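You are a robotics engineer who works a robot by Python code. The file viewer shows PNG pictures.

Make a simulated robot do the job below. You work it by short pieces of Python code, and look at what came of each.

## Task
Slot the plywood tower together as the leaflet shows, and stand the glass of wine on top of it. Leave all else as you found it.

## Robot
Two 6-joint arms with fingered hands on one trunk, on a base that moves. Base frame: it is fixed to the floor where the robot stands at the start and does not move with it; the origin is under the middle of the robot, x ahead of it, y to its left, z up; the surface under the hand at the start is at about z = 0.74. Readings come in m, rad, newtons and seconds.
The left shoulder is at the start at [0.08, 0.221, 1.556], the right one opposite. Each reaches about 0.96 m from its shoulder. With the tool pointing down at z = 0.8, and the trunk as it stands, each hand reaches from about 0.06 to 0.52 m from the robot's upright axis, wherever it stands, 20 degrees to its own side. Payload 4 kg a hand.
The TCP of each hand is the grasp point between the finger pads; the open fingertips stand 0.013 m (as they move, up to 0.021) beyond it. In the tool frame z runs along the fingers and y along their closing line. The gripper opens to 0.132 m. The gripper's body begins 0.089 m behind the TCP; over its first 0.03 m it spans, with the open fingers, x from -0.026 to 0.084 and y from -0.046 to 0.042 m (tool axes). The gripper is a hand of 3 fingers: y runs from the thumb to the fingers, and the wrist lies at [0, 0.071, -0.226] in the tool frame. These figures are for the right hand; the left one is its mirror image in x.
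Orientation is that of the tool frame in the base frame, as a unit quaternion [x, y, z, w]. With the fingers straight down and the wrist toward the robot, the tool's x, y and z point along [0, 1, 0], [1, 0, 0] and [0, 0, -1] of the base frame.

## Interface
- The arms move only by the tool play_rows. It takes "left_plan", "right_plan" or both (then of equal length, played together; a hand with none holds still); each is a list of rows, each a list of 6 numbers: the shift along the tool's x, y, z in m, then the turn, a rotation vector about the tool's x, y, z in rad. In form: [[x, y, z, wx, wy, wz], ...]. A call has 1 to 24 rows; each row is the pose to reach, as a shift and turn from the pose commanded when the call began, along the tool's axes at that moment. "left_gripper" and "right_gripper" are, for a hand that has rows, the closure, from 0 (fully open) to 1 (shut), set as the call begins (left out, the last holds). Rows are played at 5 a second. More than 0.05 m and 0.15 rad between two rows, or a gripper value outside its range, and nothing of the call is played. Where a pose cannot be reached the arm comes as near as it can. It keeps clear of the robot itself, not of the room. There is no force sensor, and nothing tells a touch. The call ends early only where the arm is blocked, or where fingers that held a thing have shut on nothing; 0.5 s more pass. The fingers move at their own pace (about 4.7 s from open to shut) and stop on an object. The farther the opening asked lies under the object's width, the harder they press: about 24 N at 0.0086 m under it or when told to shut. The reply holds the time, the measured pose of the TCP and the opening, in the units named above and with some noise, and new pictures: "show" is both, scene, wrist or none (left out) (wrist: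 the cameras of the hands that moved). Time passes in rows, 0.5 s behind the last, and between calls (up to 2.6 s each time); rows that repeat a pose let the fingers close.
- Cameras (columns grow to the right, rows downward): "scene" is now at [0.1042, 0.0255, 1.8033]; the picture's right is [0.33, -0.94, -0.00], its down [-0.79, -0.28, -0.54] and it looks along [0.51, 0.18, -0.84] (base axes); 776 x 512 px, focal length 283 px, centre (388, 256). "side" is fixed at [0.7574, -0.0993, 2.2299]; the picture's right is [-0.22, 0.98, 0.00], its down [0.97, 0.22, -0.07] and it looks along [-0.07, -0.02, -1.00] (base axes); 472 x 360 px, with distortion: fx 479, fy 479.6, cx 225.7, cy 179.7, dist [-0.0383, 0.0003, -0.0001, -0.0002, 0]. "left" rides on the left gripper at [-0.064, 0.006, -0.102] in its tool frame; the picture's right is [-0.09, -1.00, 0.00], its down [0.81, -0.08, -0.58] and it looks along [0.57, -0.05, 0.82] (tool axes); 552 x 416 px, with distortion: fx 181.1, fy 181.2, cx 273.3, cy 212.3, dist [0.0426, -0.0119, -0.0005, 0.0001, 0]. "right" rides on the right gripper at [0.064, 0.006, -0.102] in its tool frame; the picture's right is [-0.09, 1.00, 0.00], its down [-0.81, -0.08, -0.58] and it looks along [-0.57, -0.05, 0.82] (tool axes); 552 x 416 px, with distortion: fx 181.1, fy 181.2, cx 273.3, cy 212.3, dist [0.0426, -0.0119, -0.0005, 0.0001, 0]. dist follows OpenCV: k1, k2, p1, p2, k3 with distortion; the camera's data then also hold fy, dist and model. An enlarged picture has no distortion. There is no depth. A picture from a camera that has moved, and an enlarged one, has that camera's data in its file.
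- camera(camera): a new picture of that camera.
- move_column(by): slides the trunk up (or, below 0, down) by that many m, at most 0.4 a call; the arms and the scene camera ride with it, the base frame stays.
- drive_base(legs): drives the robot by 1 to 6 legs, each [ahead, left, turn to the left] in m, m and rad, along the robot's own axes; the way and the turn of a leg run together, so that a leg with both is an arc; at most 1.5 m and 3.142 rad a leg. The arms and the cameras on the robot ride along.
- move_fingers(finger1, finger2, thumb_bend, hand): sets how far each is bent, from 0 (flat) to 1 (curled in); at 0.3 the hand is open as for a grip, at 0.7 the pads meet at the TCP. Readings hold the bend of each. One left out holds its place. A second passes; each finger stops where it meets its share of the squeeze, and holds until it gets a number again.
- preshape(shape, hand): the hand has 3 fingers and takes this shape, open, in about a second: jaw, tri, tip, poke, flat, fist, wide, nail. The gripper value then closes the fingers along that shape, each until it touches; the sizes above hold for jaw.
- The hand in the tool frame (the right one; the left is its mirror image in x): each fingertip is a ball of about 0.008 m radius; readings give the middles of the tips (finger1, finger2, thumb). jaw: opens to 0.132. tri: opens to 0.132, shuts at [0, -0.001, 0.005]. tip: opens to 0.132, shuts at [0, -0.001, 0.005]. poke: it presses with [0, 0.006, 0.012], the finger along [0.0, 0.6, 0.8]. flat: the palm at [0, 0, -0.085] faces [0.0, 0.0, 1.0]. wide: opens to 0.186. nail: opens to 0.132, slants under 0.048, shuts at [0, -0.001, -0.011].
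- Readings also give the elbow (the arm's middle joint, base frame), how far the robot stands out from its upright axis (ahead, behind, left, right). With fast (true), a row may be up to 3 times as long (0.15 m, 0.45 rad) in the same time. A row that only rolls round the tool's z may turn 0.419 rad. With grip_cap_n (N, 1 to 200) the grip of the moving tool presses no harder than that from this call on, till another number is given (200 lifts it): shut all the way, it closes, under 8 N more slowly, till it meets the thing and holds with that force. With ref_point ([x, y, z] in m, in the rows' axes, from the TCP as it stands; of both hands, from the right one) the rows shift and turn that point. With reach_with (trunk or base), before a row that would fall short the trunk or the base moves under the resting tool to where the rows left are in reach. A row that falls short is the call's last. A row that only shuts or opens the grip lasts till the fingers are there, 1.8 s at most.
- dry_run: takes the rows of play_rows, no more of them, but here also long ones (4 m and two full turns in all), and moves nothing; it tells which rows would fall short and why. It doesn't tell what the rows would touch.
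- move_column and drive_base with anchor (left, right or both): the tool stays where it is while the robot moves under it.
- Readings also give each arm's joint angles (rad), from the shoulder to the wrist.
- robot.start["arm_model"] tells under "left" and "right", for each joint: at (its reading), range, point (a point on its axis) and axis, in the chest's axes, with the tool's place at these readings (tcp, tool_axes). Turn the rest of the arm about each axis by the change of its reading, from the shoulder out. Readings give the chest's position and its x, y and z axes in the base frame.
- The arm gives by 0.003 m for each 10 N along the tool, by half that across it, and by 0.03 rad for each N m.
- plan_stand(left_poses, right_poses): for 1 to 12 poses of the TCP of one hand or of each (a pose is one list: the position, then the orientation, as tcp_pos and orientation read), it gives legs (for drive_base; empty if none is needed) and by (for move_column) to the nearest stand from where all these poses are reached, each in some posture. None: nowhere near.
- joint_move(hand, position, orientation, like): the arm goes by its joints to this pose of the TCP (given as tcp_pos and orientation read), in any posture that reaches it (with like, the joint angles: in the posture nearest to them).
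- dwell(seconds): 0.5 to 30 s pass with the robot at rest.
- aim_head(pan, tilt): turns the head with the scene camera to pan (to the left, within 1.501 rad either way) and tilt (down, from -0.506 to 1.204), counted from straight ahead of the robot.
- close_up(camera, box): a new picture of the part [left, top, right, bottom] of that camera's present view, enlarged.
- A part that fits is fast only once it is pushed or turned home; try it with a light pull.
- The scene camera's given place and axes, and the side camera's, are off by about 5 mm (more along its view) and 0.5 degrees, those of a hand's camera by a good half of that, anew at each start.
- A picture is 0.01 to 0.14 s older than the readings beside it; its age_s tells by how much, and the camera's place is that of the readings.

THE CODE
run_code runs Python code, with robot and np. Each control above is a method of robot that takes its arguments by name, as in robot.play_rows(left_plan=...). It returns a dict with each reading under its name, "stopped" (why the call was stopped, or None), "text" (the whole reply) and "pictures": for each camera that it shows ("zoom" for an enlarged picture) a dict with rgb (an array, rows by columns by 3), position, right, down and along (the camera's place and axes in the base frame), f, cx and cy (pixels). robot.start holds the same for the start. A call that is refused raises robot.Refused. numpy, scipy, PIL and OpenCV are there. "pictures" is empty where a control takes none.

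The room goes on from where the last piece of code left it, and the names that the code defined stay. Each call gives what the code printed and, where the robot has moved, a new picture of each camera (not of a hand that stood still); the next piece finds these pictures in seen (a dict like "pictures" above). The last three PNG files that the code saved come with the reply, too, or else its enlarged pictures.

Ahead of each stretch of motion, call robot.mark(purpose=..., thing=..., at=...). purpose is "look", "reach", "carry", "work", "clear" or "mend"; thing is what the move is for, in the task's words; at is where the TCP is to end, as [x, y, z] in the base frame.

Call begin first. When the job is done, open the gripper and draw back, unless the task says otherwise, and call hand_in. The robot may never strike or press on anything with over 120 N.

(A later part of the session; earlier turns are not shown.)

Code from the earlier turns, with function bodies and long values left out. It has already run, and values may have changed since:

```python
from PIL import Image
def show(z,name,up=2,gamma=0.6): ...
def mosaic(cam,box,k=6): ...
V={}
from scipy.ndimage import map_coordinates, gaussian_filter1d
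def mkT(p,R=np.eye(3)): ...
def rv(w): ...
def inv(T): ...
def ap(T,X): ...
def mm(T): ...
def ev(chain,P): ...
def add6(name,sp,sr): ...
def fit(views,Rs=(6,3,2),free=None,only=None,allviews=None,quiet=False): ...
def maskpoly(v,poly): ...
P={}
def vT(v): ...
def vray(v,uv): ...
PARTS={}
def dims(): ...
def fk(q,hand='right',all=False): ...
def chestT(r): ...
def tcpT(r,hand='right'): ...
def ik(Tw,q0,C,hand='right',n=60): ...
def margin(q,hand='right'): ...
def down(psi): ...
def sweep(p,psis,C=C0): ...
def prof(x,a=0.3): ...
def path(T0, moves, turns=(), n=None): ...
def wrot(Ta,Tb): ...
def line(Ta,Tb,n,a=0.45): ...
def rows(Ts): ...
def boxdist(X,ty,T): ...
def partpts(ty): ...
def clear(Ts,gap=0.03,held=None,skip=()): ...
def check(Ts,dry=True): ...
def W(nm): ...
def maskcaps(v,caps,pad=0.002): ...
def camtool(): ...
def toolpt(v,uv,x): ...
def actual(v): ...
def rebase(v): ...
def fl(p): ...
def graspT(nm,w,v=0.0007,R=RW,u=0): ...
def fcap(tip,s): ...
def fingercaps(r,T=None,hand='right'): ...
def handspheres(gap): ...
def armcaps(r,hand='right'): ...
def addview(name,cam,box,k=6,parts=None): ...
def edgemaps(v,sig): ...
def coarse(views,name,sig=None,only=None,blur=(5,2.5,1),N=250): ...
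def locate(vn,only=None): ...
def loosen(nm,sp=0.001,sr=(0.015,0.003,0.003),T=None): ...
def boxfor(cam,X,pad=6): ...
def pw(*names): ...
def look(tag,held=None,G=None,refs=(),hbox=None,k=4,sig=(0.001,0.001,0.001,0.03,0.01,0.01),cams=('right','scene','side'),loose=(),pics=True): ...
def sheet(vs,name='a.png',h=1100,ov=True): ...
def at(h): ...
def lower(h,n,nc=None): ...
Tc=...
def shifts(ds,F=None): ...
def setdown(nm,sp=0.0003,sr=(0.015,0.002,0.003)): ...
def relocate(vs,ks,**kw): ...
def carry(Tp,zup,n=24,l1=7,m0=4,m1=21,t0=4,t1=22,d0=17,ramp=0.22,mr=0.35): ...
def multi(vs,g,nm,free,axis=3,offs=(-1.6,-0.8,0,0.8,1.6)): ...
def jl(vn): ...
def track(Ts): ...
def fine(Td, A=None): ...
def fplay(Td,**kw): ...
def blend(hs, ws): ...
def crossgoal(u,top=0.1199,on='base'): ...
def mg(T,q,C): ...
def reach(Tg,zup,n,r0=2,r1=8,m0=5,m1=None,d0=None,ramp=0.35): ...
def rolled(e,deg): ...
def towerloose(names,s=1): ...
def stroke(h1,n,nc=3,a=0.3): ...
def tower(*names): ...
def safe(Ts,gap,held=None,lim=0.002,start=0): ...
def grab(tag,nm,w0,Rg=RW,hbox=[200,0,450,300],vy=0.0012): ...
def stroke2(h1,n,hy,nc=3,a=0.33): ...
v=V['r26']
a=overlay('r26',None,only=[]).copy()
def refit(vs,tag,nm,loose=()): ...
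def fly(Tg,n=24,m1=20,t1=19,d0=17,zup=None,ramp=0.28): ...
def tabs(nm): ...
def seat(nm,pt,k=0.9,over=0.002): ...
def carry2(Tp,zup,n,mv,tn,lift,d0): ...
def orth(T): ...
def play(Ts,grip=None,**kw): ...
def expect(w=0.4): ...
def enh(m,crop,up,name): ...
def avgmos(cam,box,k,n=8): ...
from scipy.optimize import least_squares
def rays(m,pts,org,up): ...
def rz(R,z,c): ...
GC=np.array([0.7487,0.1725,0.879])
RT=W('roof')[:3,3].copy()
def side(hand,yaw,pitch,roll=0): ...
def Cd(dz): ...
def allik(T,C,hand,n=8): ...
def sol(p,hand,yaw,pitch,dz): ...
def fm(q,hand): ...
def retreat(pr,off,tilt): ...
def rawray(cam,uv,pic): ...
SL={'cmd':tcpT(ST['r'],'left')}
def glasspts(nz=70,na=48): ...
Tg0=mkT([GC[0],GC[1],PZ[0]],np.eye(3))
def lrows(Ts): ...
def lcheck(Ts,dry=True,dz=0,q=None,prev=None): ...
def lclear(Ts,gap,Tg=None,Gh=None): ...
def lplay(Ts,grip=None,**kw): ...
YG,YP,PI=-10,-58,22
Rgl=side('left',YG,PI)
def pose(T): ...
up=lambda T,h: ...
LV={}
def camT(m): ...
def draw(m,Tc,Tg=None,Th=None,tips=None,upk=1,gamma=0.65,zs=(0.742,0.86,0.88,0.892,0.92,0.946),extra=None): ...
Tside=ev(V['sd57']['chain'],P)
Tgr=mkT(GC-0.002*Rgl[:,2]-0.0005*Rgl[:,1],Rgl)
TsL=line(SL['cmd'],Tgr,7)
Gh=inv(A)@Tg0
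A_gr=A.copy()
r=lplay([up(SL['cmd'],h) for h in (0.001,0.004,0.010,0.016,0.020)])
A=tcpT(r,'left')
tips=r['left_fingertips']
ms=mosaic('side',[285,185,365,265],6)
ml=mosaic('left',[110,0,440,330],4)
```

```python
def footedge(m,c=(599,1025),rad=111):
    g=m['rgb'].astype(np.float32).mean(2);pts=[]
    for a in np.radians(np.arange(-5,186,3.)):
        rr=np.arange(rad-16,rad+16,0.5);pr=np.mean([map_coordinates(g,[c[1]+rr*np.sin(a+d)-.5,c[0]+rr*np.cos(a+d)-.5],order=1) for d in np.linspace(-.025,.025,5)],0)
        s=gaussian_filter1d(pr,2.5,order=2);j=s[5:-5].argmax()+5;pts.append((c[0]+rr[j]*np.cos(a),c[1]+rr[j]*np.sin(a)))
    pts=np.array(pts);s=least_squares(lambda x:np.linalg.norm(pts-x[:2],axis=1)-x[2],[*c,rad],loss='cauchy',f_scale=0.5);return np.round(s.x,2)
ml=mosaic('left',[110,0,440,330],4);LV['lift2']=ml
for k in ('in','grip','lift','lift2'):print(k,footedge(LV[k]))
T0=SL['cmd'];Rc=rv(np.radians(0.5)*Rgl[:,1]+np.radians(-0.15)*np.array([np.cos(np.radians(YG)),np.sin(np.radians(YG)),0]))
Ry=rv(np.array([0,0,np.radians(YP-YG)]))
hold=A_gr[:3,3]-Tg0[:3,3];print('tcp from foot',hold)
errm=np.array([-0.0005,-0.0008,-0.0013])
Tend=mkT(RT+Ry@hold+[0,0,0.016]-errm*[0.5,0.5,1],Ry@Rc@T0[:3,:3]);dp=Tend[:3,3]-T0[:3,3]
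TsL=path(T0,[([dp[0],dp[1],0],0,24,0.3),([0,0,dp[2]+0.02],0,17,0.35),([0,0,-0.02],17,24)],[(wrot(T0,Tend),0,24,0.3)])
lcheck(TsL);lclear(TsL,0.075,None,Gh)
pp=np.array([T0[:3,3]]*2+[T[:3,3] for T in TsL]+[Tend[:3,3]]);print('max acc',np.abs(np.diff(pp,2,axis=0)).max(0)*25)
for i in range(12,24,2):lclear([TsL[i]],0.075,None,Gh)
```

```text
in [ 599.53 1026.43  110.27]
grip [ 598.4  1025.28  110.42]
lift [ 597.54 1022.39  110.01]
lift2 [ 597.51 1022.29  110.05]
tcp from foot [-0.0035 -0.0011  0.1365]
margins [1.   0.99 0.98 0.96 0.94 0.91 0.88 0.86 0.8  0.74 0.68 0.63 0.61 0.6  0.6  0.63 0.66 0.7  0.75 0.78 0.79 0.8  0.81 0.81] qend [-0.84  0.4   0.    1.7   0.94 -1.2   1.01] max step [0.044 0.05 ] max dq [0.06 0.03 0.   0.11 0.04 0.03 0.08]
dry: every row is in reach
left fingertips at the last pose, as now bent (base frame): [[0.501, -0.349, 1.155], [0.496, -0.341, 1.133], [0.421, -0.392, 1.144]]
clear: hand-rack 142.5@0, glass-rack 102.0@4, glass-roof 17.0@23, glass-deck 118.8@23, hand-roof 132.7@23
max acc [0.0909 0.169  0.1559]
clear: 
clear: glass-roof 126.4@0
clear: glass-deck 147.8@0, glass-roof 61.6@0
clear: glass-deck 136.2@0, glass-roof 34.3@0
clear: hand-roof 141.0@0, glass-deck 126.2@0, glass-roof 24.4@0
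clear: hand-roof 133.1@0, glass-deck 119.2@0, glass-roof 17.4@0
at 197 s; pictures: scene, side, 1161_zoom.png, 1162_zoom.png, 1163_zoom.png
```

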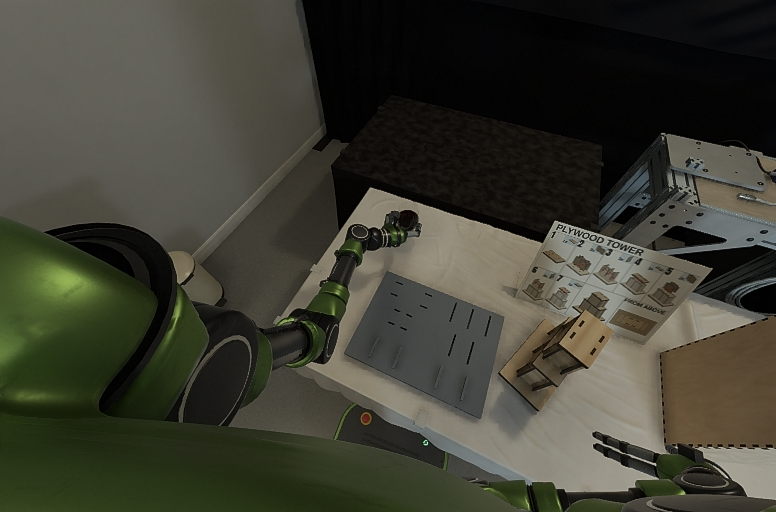

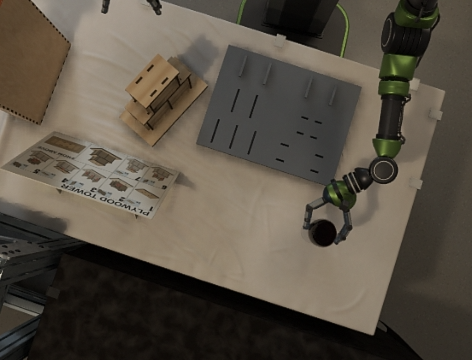

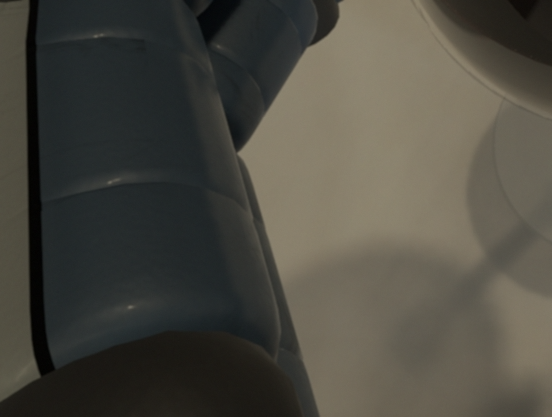

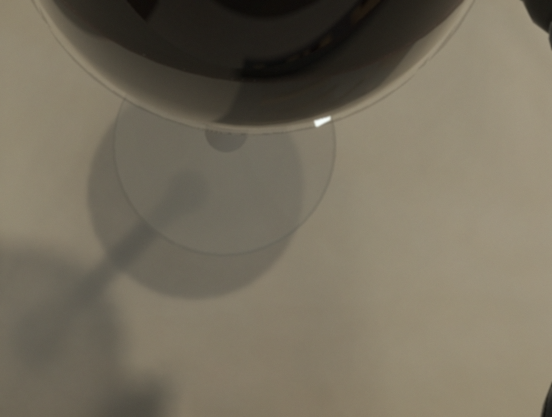

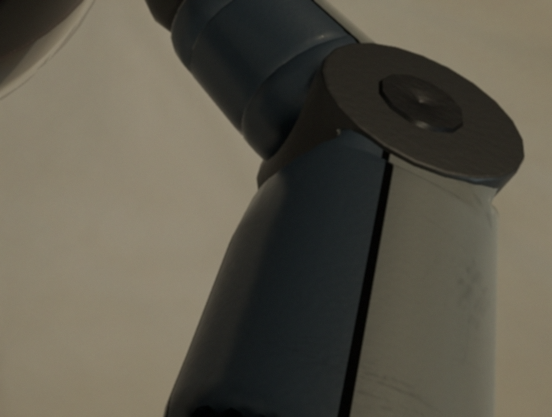

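```python
robot.mark(purpose='carry',thing='glass of wine',at=fl(RT+Ry@hold))
r=lplay(TsL)
A=tcpT(r,'left');tips=r['left_fingertips'];print(tips,r['left_bend'],'foot vs roof',mm(inv(W('roof'))@A@Gh))
ml=mosaic('left',[110,0,440,330],4);LV['over']=ml;ml['tcp']=A;print(footedge(ml))
show(ml,'b.png',1)
z=mosaic('right',[270,260,390,380],6);z['rgb']=np.ascontiguousarray(z['rgb'][::-1,::-1]);show(z,'a.png',2)
z=mosaic('scene',[540,270,670,380],6);show(z,'c.png',2)
```

```text
t 203.0 stopped: None | tcp [0.457, -0.3642, 1.1463] err [-0.9  0.8 -0.8] [ 0.19 -0.11 -0.09] gap 0.0731 trunk [-0.679, 0.161]
[[-0.012, 0.046, 0.0045], [0.0133, 0.0454, 0.0059], [-0.0004, -0.0453, 0.0036]] [0.47, 0.47, 0.48] foot vs roof mm[-2.26 1.03 16.51] deg[0.04 0.49 -19.11]
[ 596.87 1014.37  117.18]
at 203 s; pictures: scene, left, side, b.png, a.png, c.png
```

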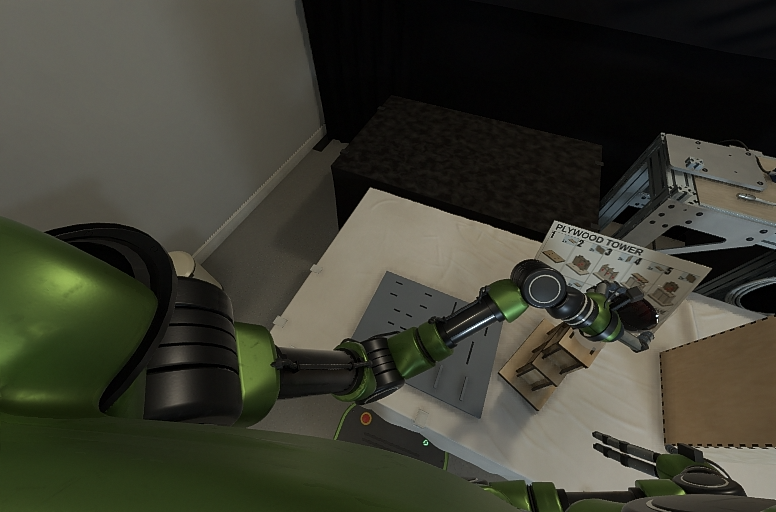

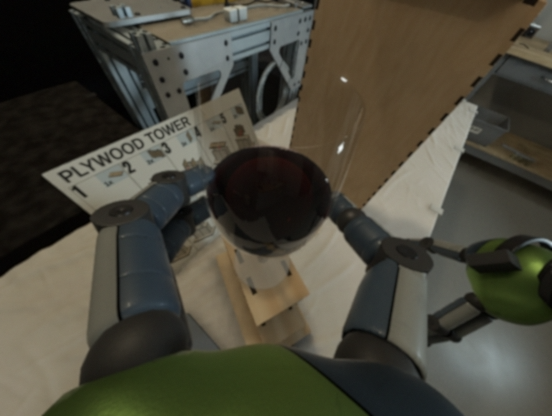

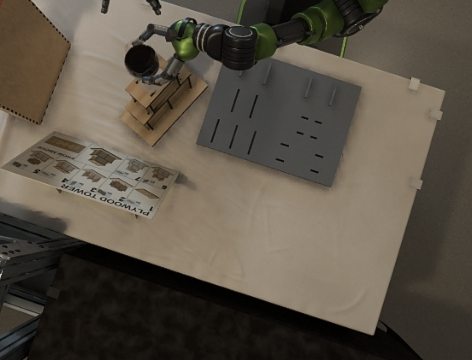

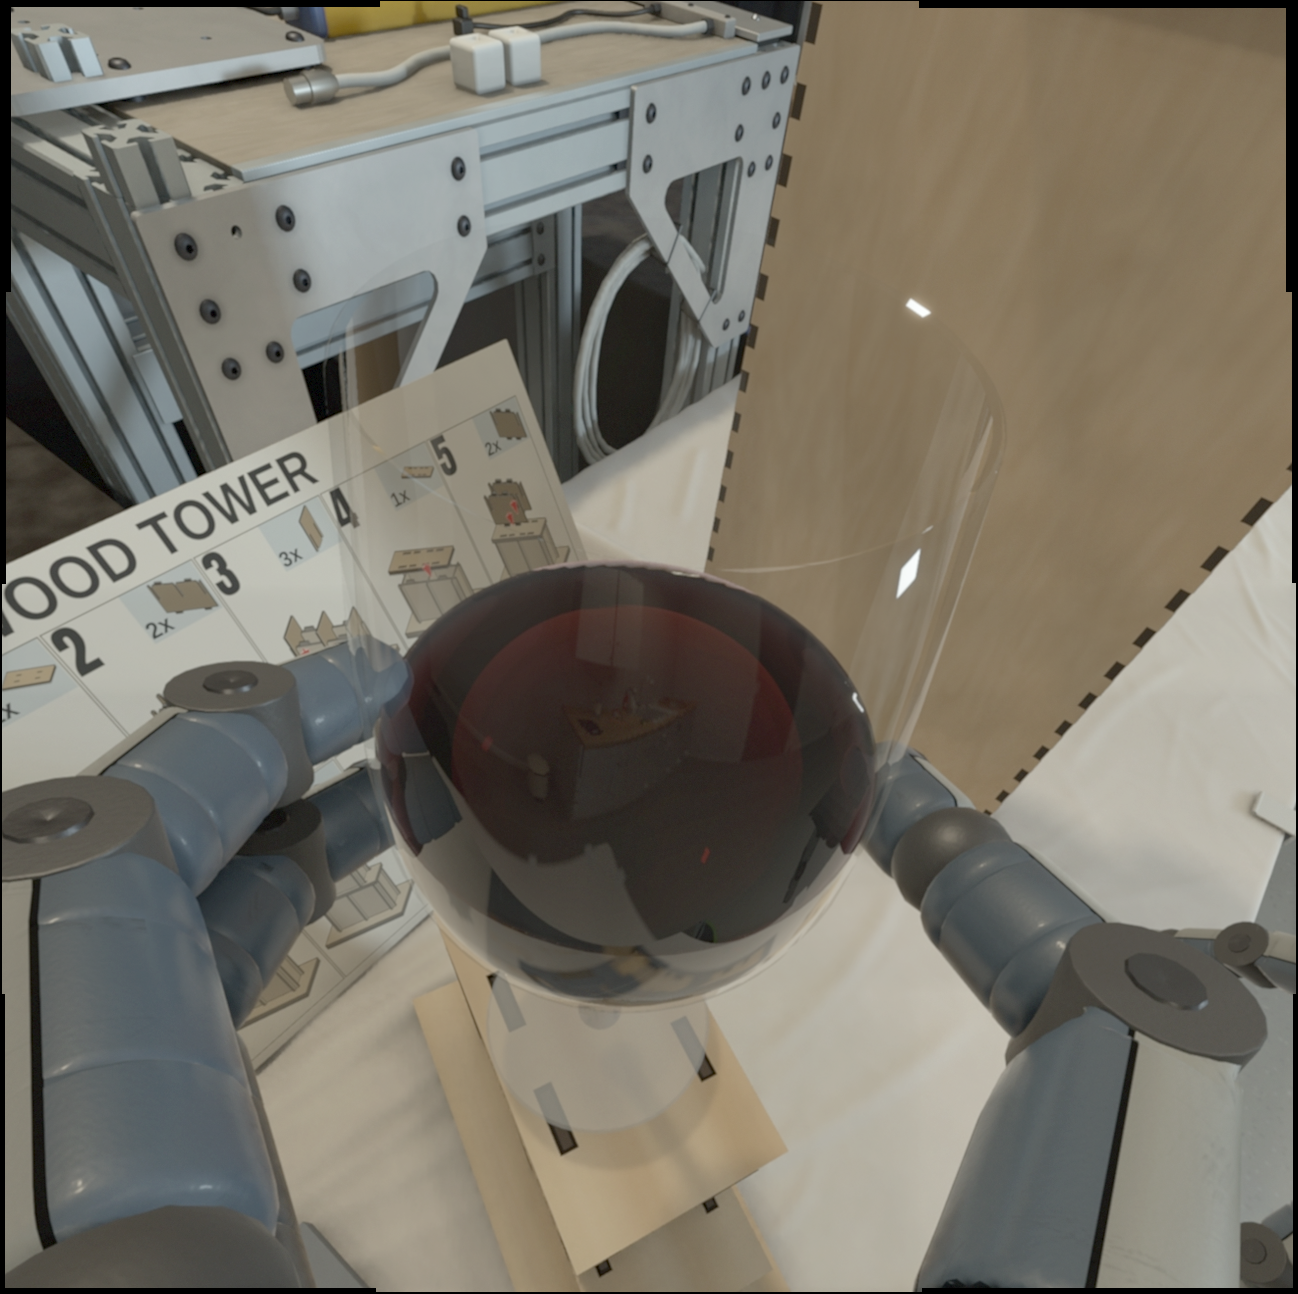

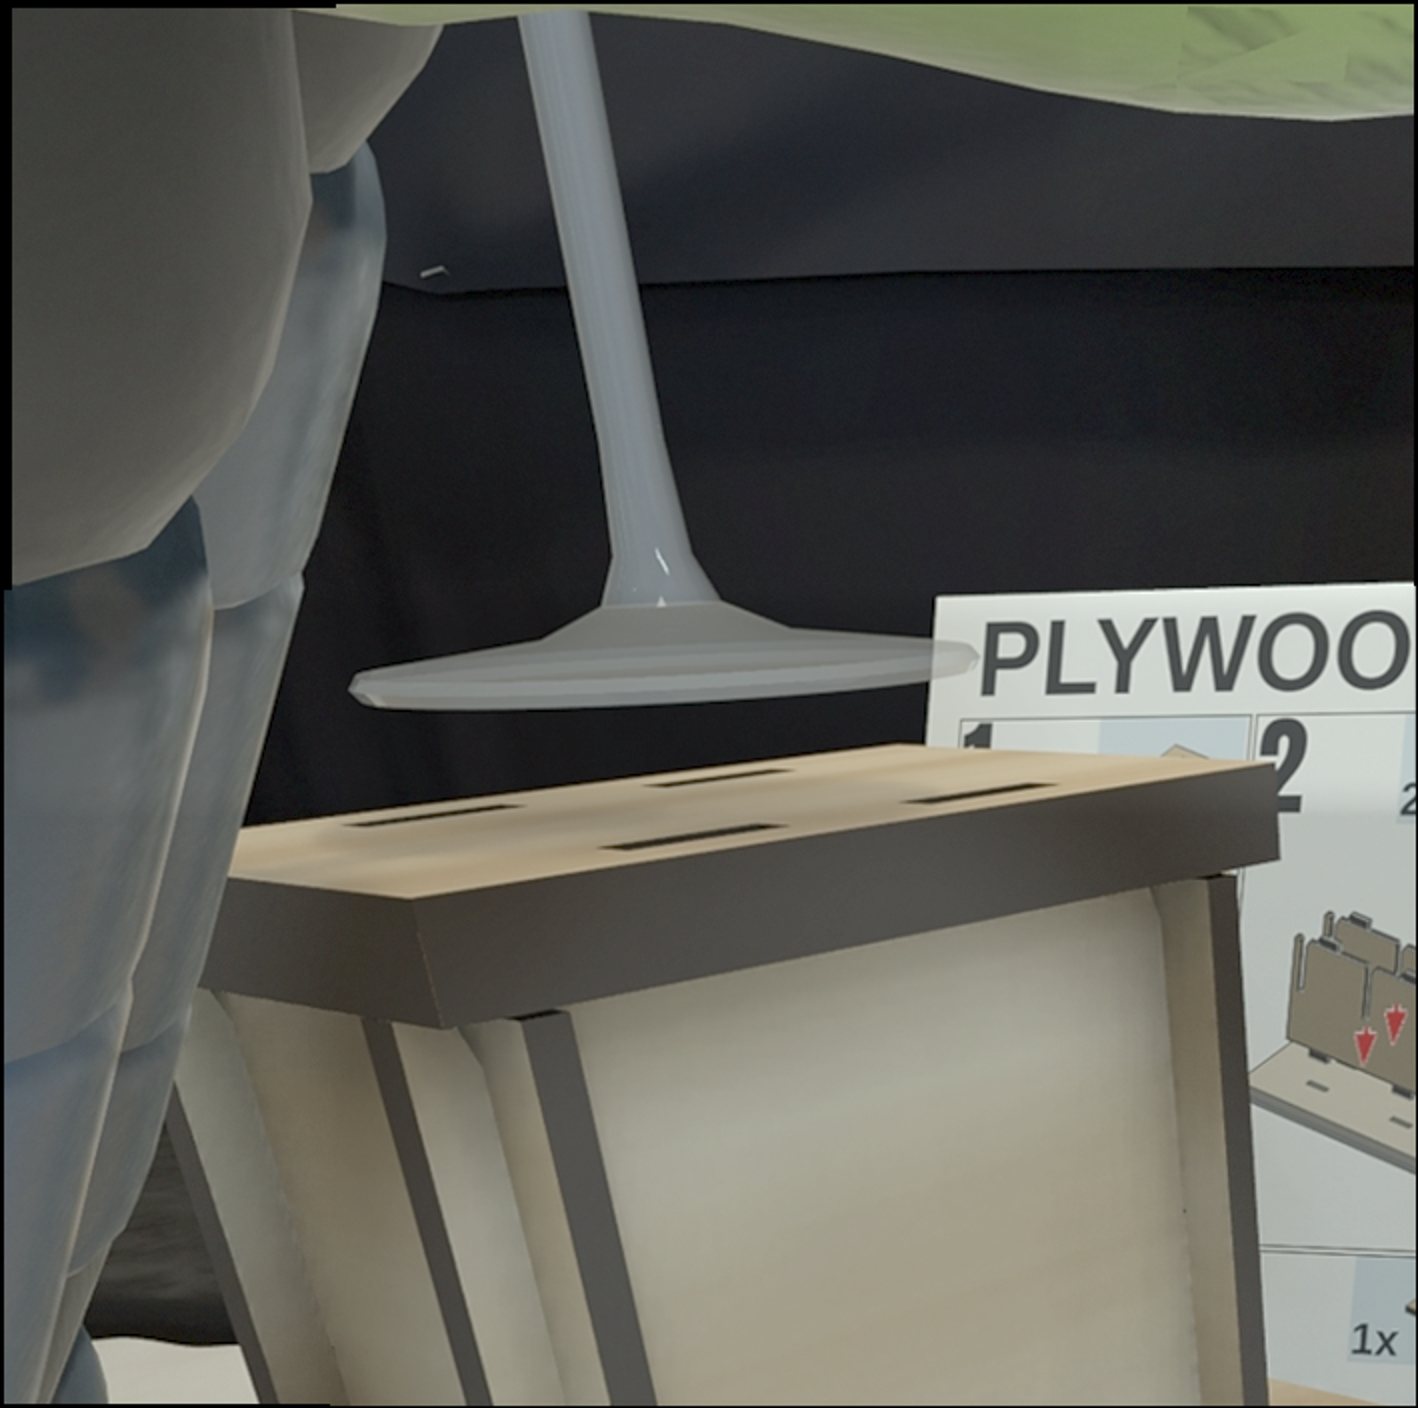

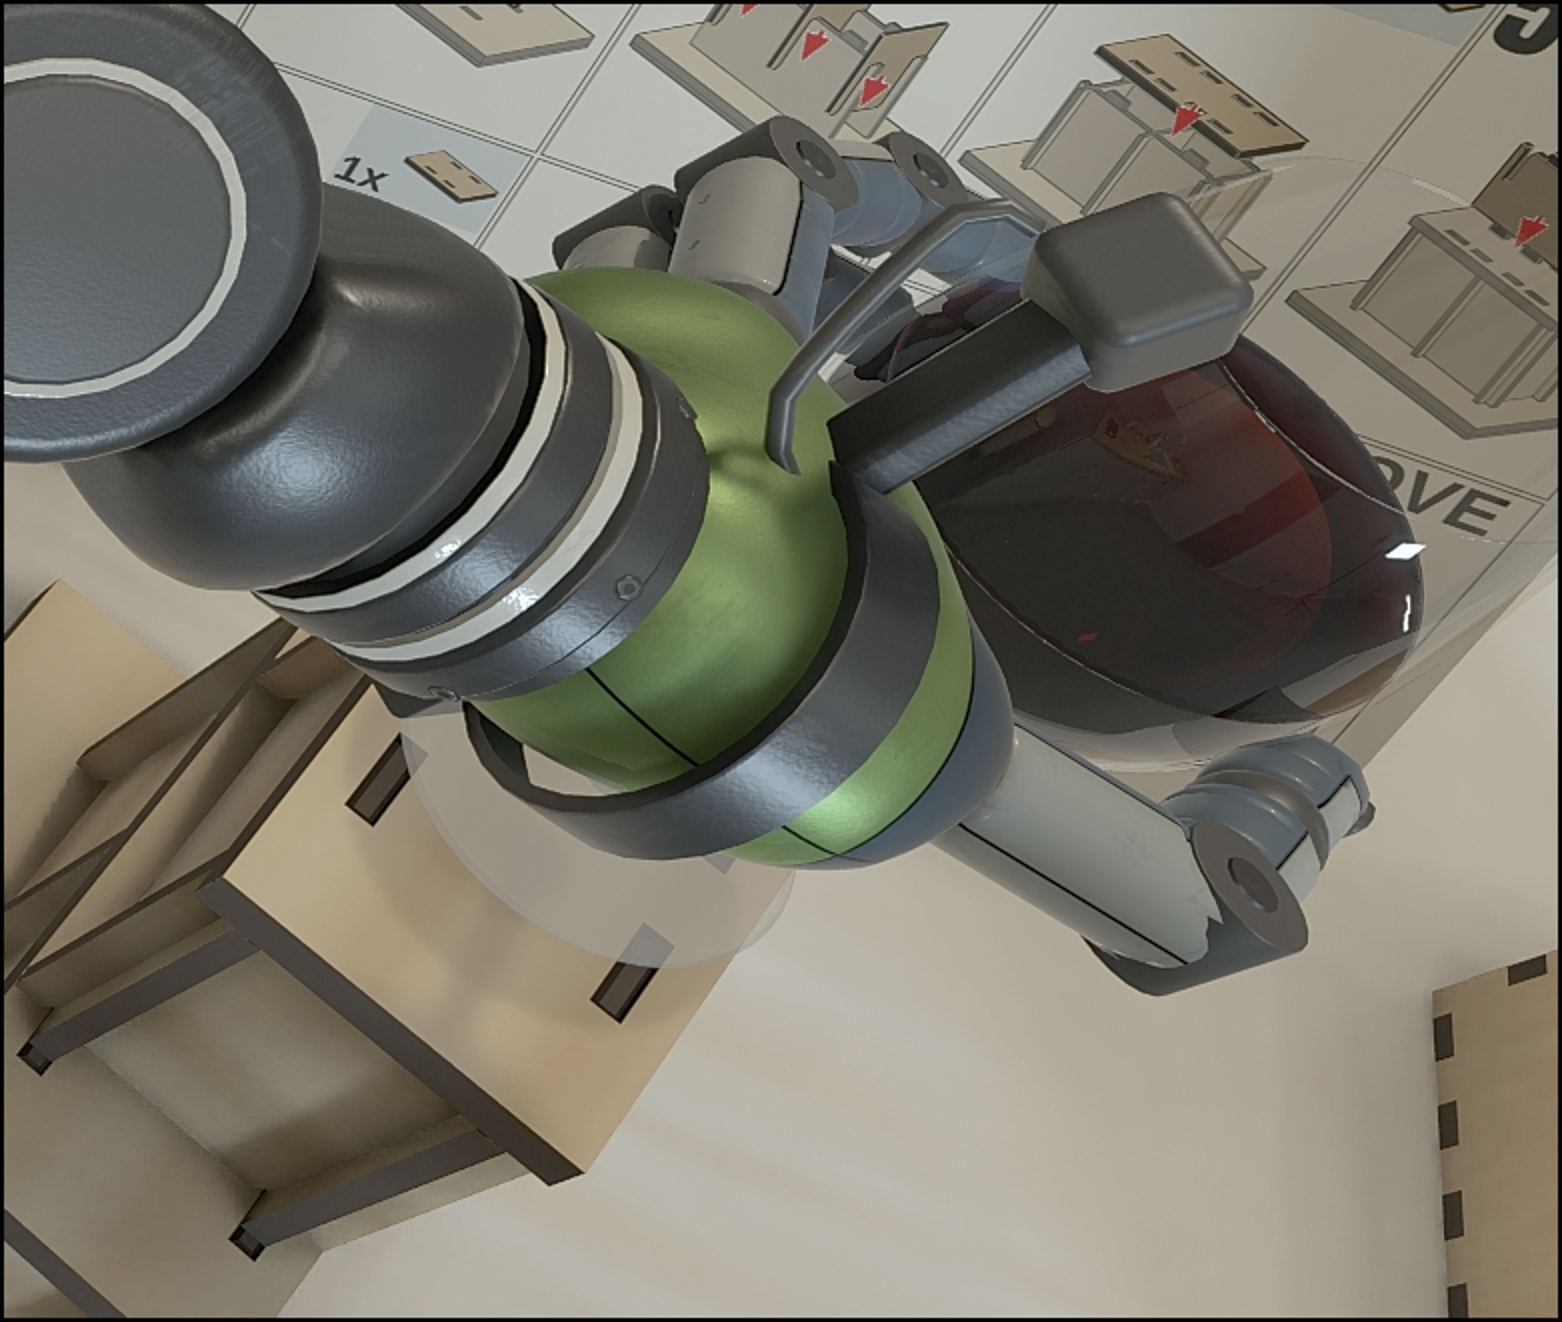

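```python
print({k:np.round(P[k][0]*1000,2) for k in ('Hs','HcS','Hl','HcL','th','Tr')})
def look2(tag):
    vs=look(tag,refs=['roof','deck','base'],hbox=[245,120,390,380],k=6,pics=False,cams=('right','side'))
    return vs
vs=look2('59');print(vs)
v=V[vs[0]];Tc=ev(v['chain'],P)
a=draw(v,Tc,A@Gh,upk=2,zs=(0.742,),extra=ap(W('roof'),partpts(PARTS['roof'][0])))[::-1,::-1];print(a.shape)
Image.fromarray(np.ascontiguousarray(a[:1200,:1500])).save('a.png')
ms=mosaic('side',[110,30,200,120],6)
Image.fromarray(draw(ms,Tside,A@Gh,A,tips,2,zs=(0.742,0.88,0.946),extra=ap(W('roof'),partpts(PARTS['roof'][0])))).save('b.png')
```

```text
{'Hs': np.float64(89.88), 'HcS': np.float64(89.37), 'Hl': np.float64(119.91), 'HcL': np.float64(119.37), 'th': np.float64(11.42), 'Tr': np.float64(11.99)}
Traceback (most recent call last):
  File "code103", line 6, in <module>
    vs=look2('59');print(vs)
  File "code103", line 4, in look2
    vs=look(tag,refs=['roof','deck','base'],hbox=[245,120,390,380],k=6,pics=False,cams=('right','side'))
  File "code97", line 2, in camT
    def camT(m): return orth(mkT(m['position'],np.array([m['right'],m['down'],m['along']]).T))
                                 ~^^^^^^^^^^^^
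TypeError: string indices must be integers, not 'str'
at 203 s; pictures: 1193_zoom.png, 1194_zoom.png, 1195_zoom.png
```

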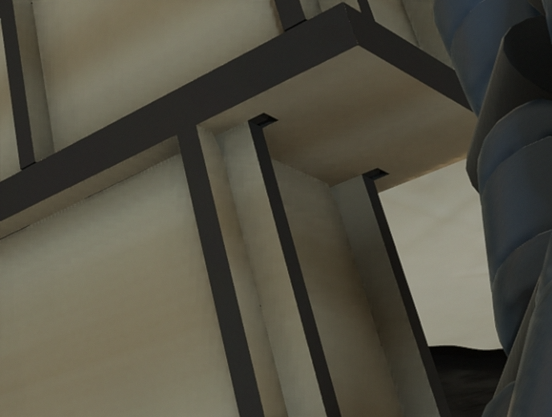

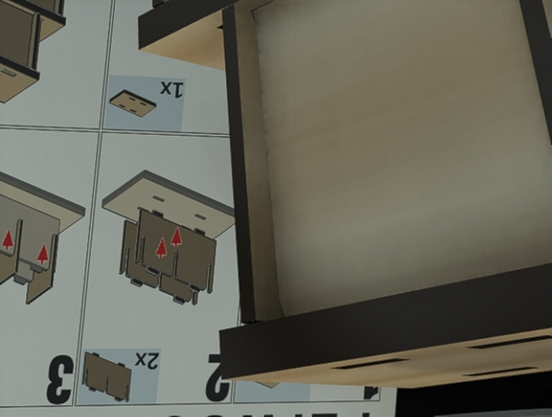

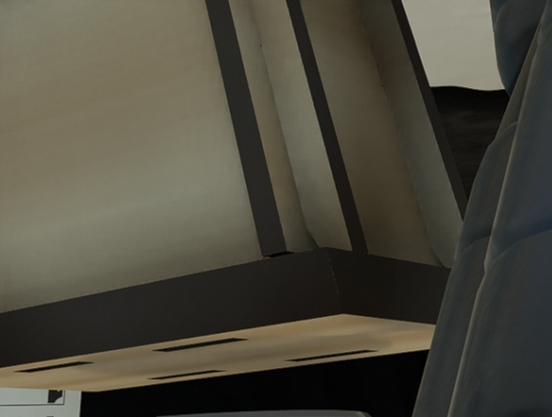

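```python
print([c if isinstance(c,str) else 'T' for c in V['r58']['chain']],[k for k in V['r58']])
def myview(tag,cam,box,k=6,mask=None,only=('roof','deck','base')):
    m=mosaic(cam,box,k);n='n_'+tag;add6(n,0.003 if cam=='left' else 0.001,0.006 if cam=='left' else 0.003)
    m['chain']={'right':[camT(m),n,'HEr'],'scene':[camT(m),n,'scene'],'left':[camT(m),n],'side':list(V['sd57']['chain'])}[cam];m['parts']=dict(PARTS);V[tag]=m
    for poly in mask or []: maskpoly(m,poly)
    if cam!='side':
        coarse([tag],n,[0.0012]*3+[0.002]*3,only=list(only),blur=(3,1.5,0.8));fit([tag],(6,4,2.5,2),free=[n])
    return m
v=myview('r59','right',[245,120,390,380]);Tc=ev(v['chain'],P);print(P['n_r59']*1000)
a=draw(v,Tc,A@Gh,upk=2,zs=(0.742,),extra=ap(W('roof'),partpts(PARTS['roof'][0])))[::-1,::-1];print(a.shape)
Image.fromarray(np.ascontiguousarray(a[:1200,:1500])).save('a.png')
ms=mosaic('side',[110,30,200,120],6)
Image.fromarray(draw(ms,Tside,A@Gh,A,tips,2,zs=(0.742,0.88,0.946),extra=ap(W('roof'),partpts(PARTS['roof'][0])))).save('b.png')
```

```text
['T', 'n_r58', 'HEr'] ['rgb', 'ok', 'f', 'cx', 'cy', 'cam', 'nt', 'position', 'right', 'down', 'along', 'spread', 'parts', 'r', 'cmd', 'ok0', 'chain', 'obs']
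r59 base 392/425 0.32; deck 286/348 0.46; roof 297/421 0.15; rack 37/72 0.81; LW1 102/139 0.13; LW2 230/259 0.21; SW1 229/240 0.13; SW2 126/158 0.17; CL1 104/112 0.30; CL2 120/122 0.20; CL3 154/170 0.07; CS1 121/127 0.25; CS2 171/198 0.09
[-0.0853 -1.2853  0.6736  0.4116  1.0291 -0.4052]
(3074, 1726, 3)
at 203 s; pictures: a.png, b.png
```

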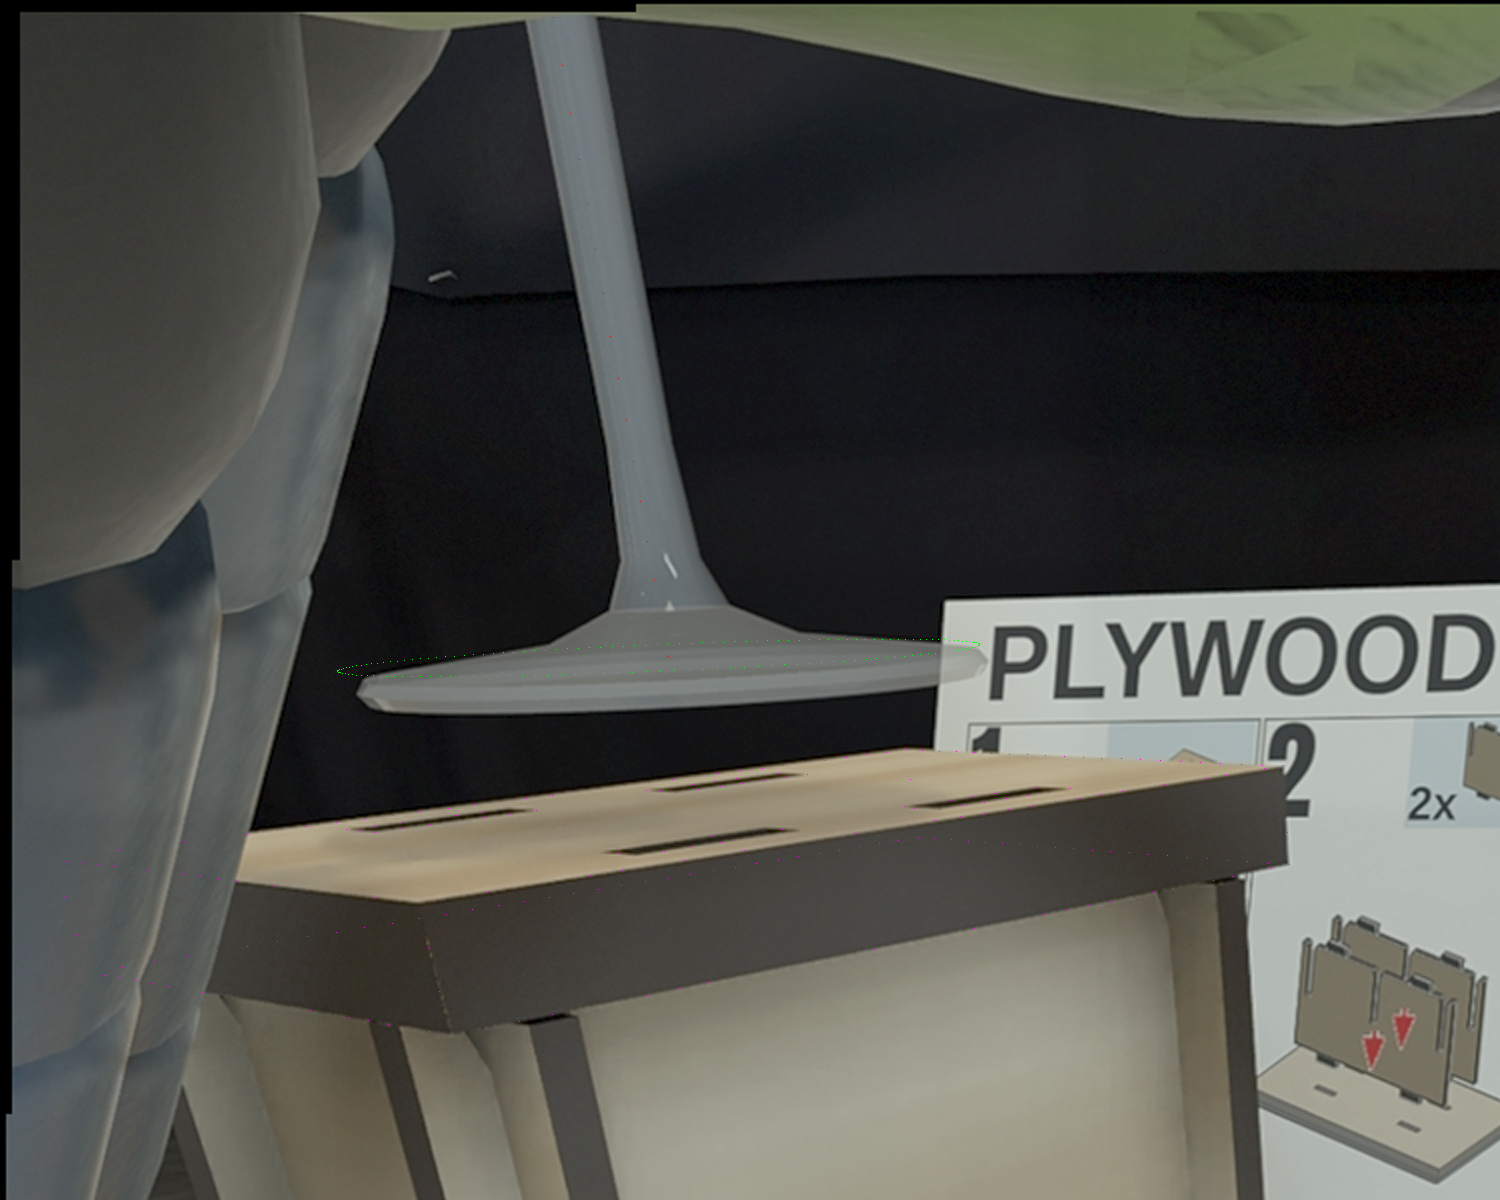

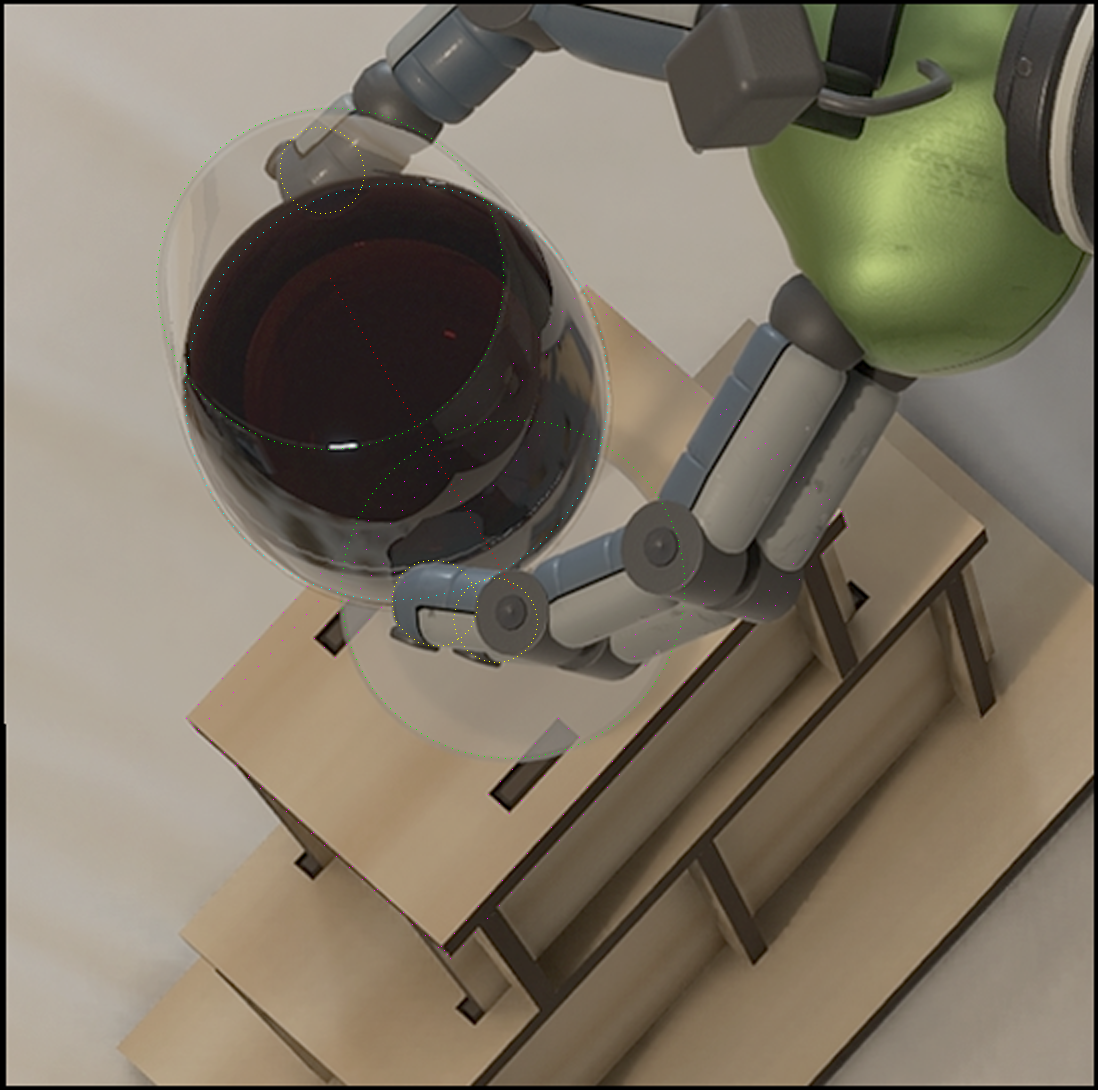

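```python
Hh,Ww=v['rgb'].shape[:2]
rr_=lambda pts:rays(v,np.array([2*Ww,2*Hh])-np.array(pts),[0,0],2)
ms['chain']=V['sd57']['chain']
tipsR=rr_([(357,693),(988,660)]);botR=rr_([(420,713),(500,715),(670,709),(840,695),(920,684)]);stemR=rr_([(562,20),(599,230),(638,440)])
sideR=rays(ms,[(358,672),(420,738),(500,761),(600,738),(660,672)],[0,0],2)
rimS=rays(ms,[(157,280),(330,108),(504,280),(330,448),(215,407),(452,400)],[0,0],2)
def closest(R,c):
    o,d=R;t=((c-o[:2])*d[:,:2]).sum(1)/(d[:,:2]**2).sum(1);X=o+t[:,None]*d;return np.cross(d[:,:2]/np.linalg.norm(d[:,:2],axis=1)[:,None],X[:,:2]-c),X[:,2]
def res(x):
    s,z=closest(tipsR,x[:2]);return np.r_[np.abs(s)-x[3],z-x[2],rz(sideR,x[2],x[:2])-x[3]]
s=least_squares(res,[RT[0],RT[1],1.008,0.037]);print(np.round(s.x,4),np.round(s.fun*1000,2));c=s.x[:2]
print('foot ring vs roof',ap(inv(W('roof')),s.x[:3])*1000)
zb=least_squares(lambda z:rz(botR,z[0],c)-(s.x[3]-0.0015),[1.0055]);o,d=botR
for dd in d:
    t=np.linspace(0.1,0.4,3001);X=o+t[:,None]*dd;i=np.argmax(np.linalg.norm(X[:,:2]-c,axis=1)<s.x[3]-0.0015);print('bottom gap',round((X[i,2]-RT[2])*1000,2))
print('stem',closest(stemR,c))
s2=least_squares(lambda x:rz(rimS,s.x[2]+0.2049,x[:2])-x[2],[*c,0.031]);print('rim',s2.x,'tilt deg',np.degrees((s2.x[:2]-c)/0.205))
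```

```text
[ 0.4602 -0.366   1.0078  0.0369] [-0.05  0.05  0.02 -0.01  0.03 -0.   -0.27  0.33 -0.08]
foot ring vs roof [-1.0822  0.8129 14.5516]
bottom gap 13.12
bottom gap 12.98
bottom gap 13.0
bottom gap 13.2
bottom gap 13.42
stem (array([-0.0002, -0.    , -0.    ]), array([1.0674, 1.05  , 1.031 ]))
rim [ 0.4602 -0.3667  0.0315] tilt deg [-0.015  -0.1871]
at 203 s; pictures: none, as the robot has not moved
```

```python
dxy=RT[:2]-c;T0=SL['cmd']
TsL=[mkT(T0[:3,3]+np.r_[dxy*k,-h/1000],T0[:3,:3]) for k,h in ((0.5,2.5),(1,6),(1,9),(1,11),(1,12.4),(1,13.4),(1,14.0))]
r=lplay(TsL)
A=tcpT(r,'left');tips=r['left_fingertips'];print(tips,'foot vs roof (model, 3.7 = touching)',mm(inv(W('roof'))@A@Gh))
v=myview('r60','right',[245,120,390,380]);Tc=ev(v['chain'],P)
Tgs=mkT(RT+[0,0,0.0016],np.eye(3))
a=draw(v,Tc,Tgs,upk=2,zs=(0.742,),extra=ap(W('roof'),partpts(PARTS['roof'][0])))[::-1,::-1]
Image.fromarray(np.ascontiguousarray(a[:1200,:1500])).save('a.png')
ms=mosaic('side',[110,30,200,120],6);ms['chain']=V['sd57']['chain']
Image.fromarray(draw(ms,Tside,Tgs,A,tips,2,zs=(0.742,0.88,0.946),extra=ap(W('roof'),partpts(PARTS['roof'][0])))).save('b.png')
```

```text
t 204.6 stopped: None | tcp [0.4574, -0.3658, 1.1329] err [-1.   0.4 -0.2] [ 0.15 -0.19 -0.06] gap 0.073 trunk [-0.679, 0.161]
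[[-0.012, 0.046, 0.0045], [0.0133, 0.0454, 0.0059], [-0.0004, -0.0453, 0.0036]] foot vs roof (model, 3.7 = touching) mm[-0.91 -0.18 3.11] deg[0.06 0.39 -19.08]
r60 base 389/425 0.30; deck 286/348 0.45; roof 293/421 0.14; rack 36/72 0.73; LW1 102/139 0.12; LW2 230/259 0.20; SW1 230/240 0.14; SW2 126/158 0.17; CL1 105/112 0.30; CL2 120/122 0.19; CL3 156/170 0.08; CS1 123/127 0.27; CS2 170/198 0.09
at 205 s; pictures: scene, left, side, a.png, b.png
```

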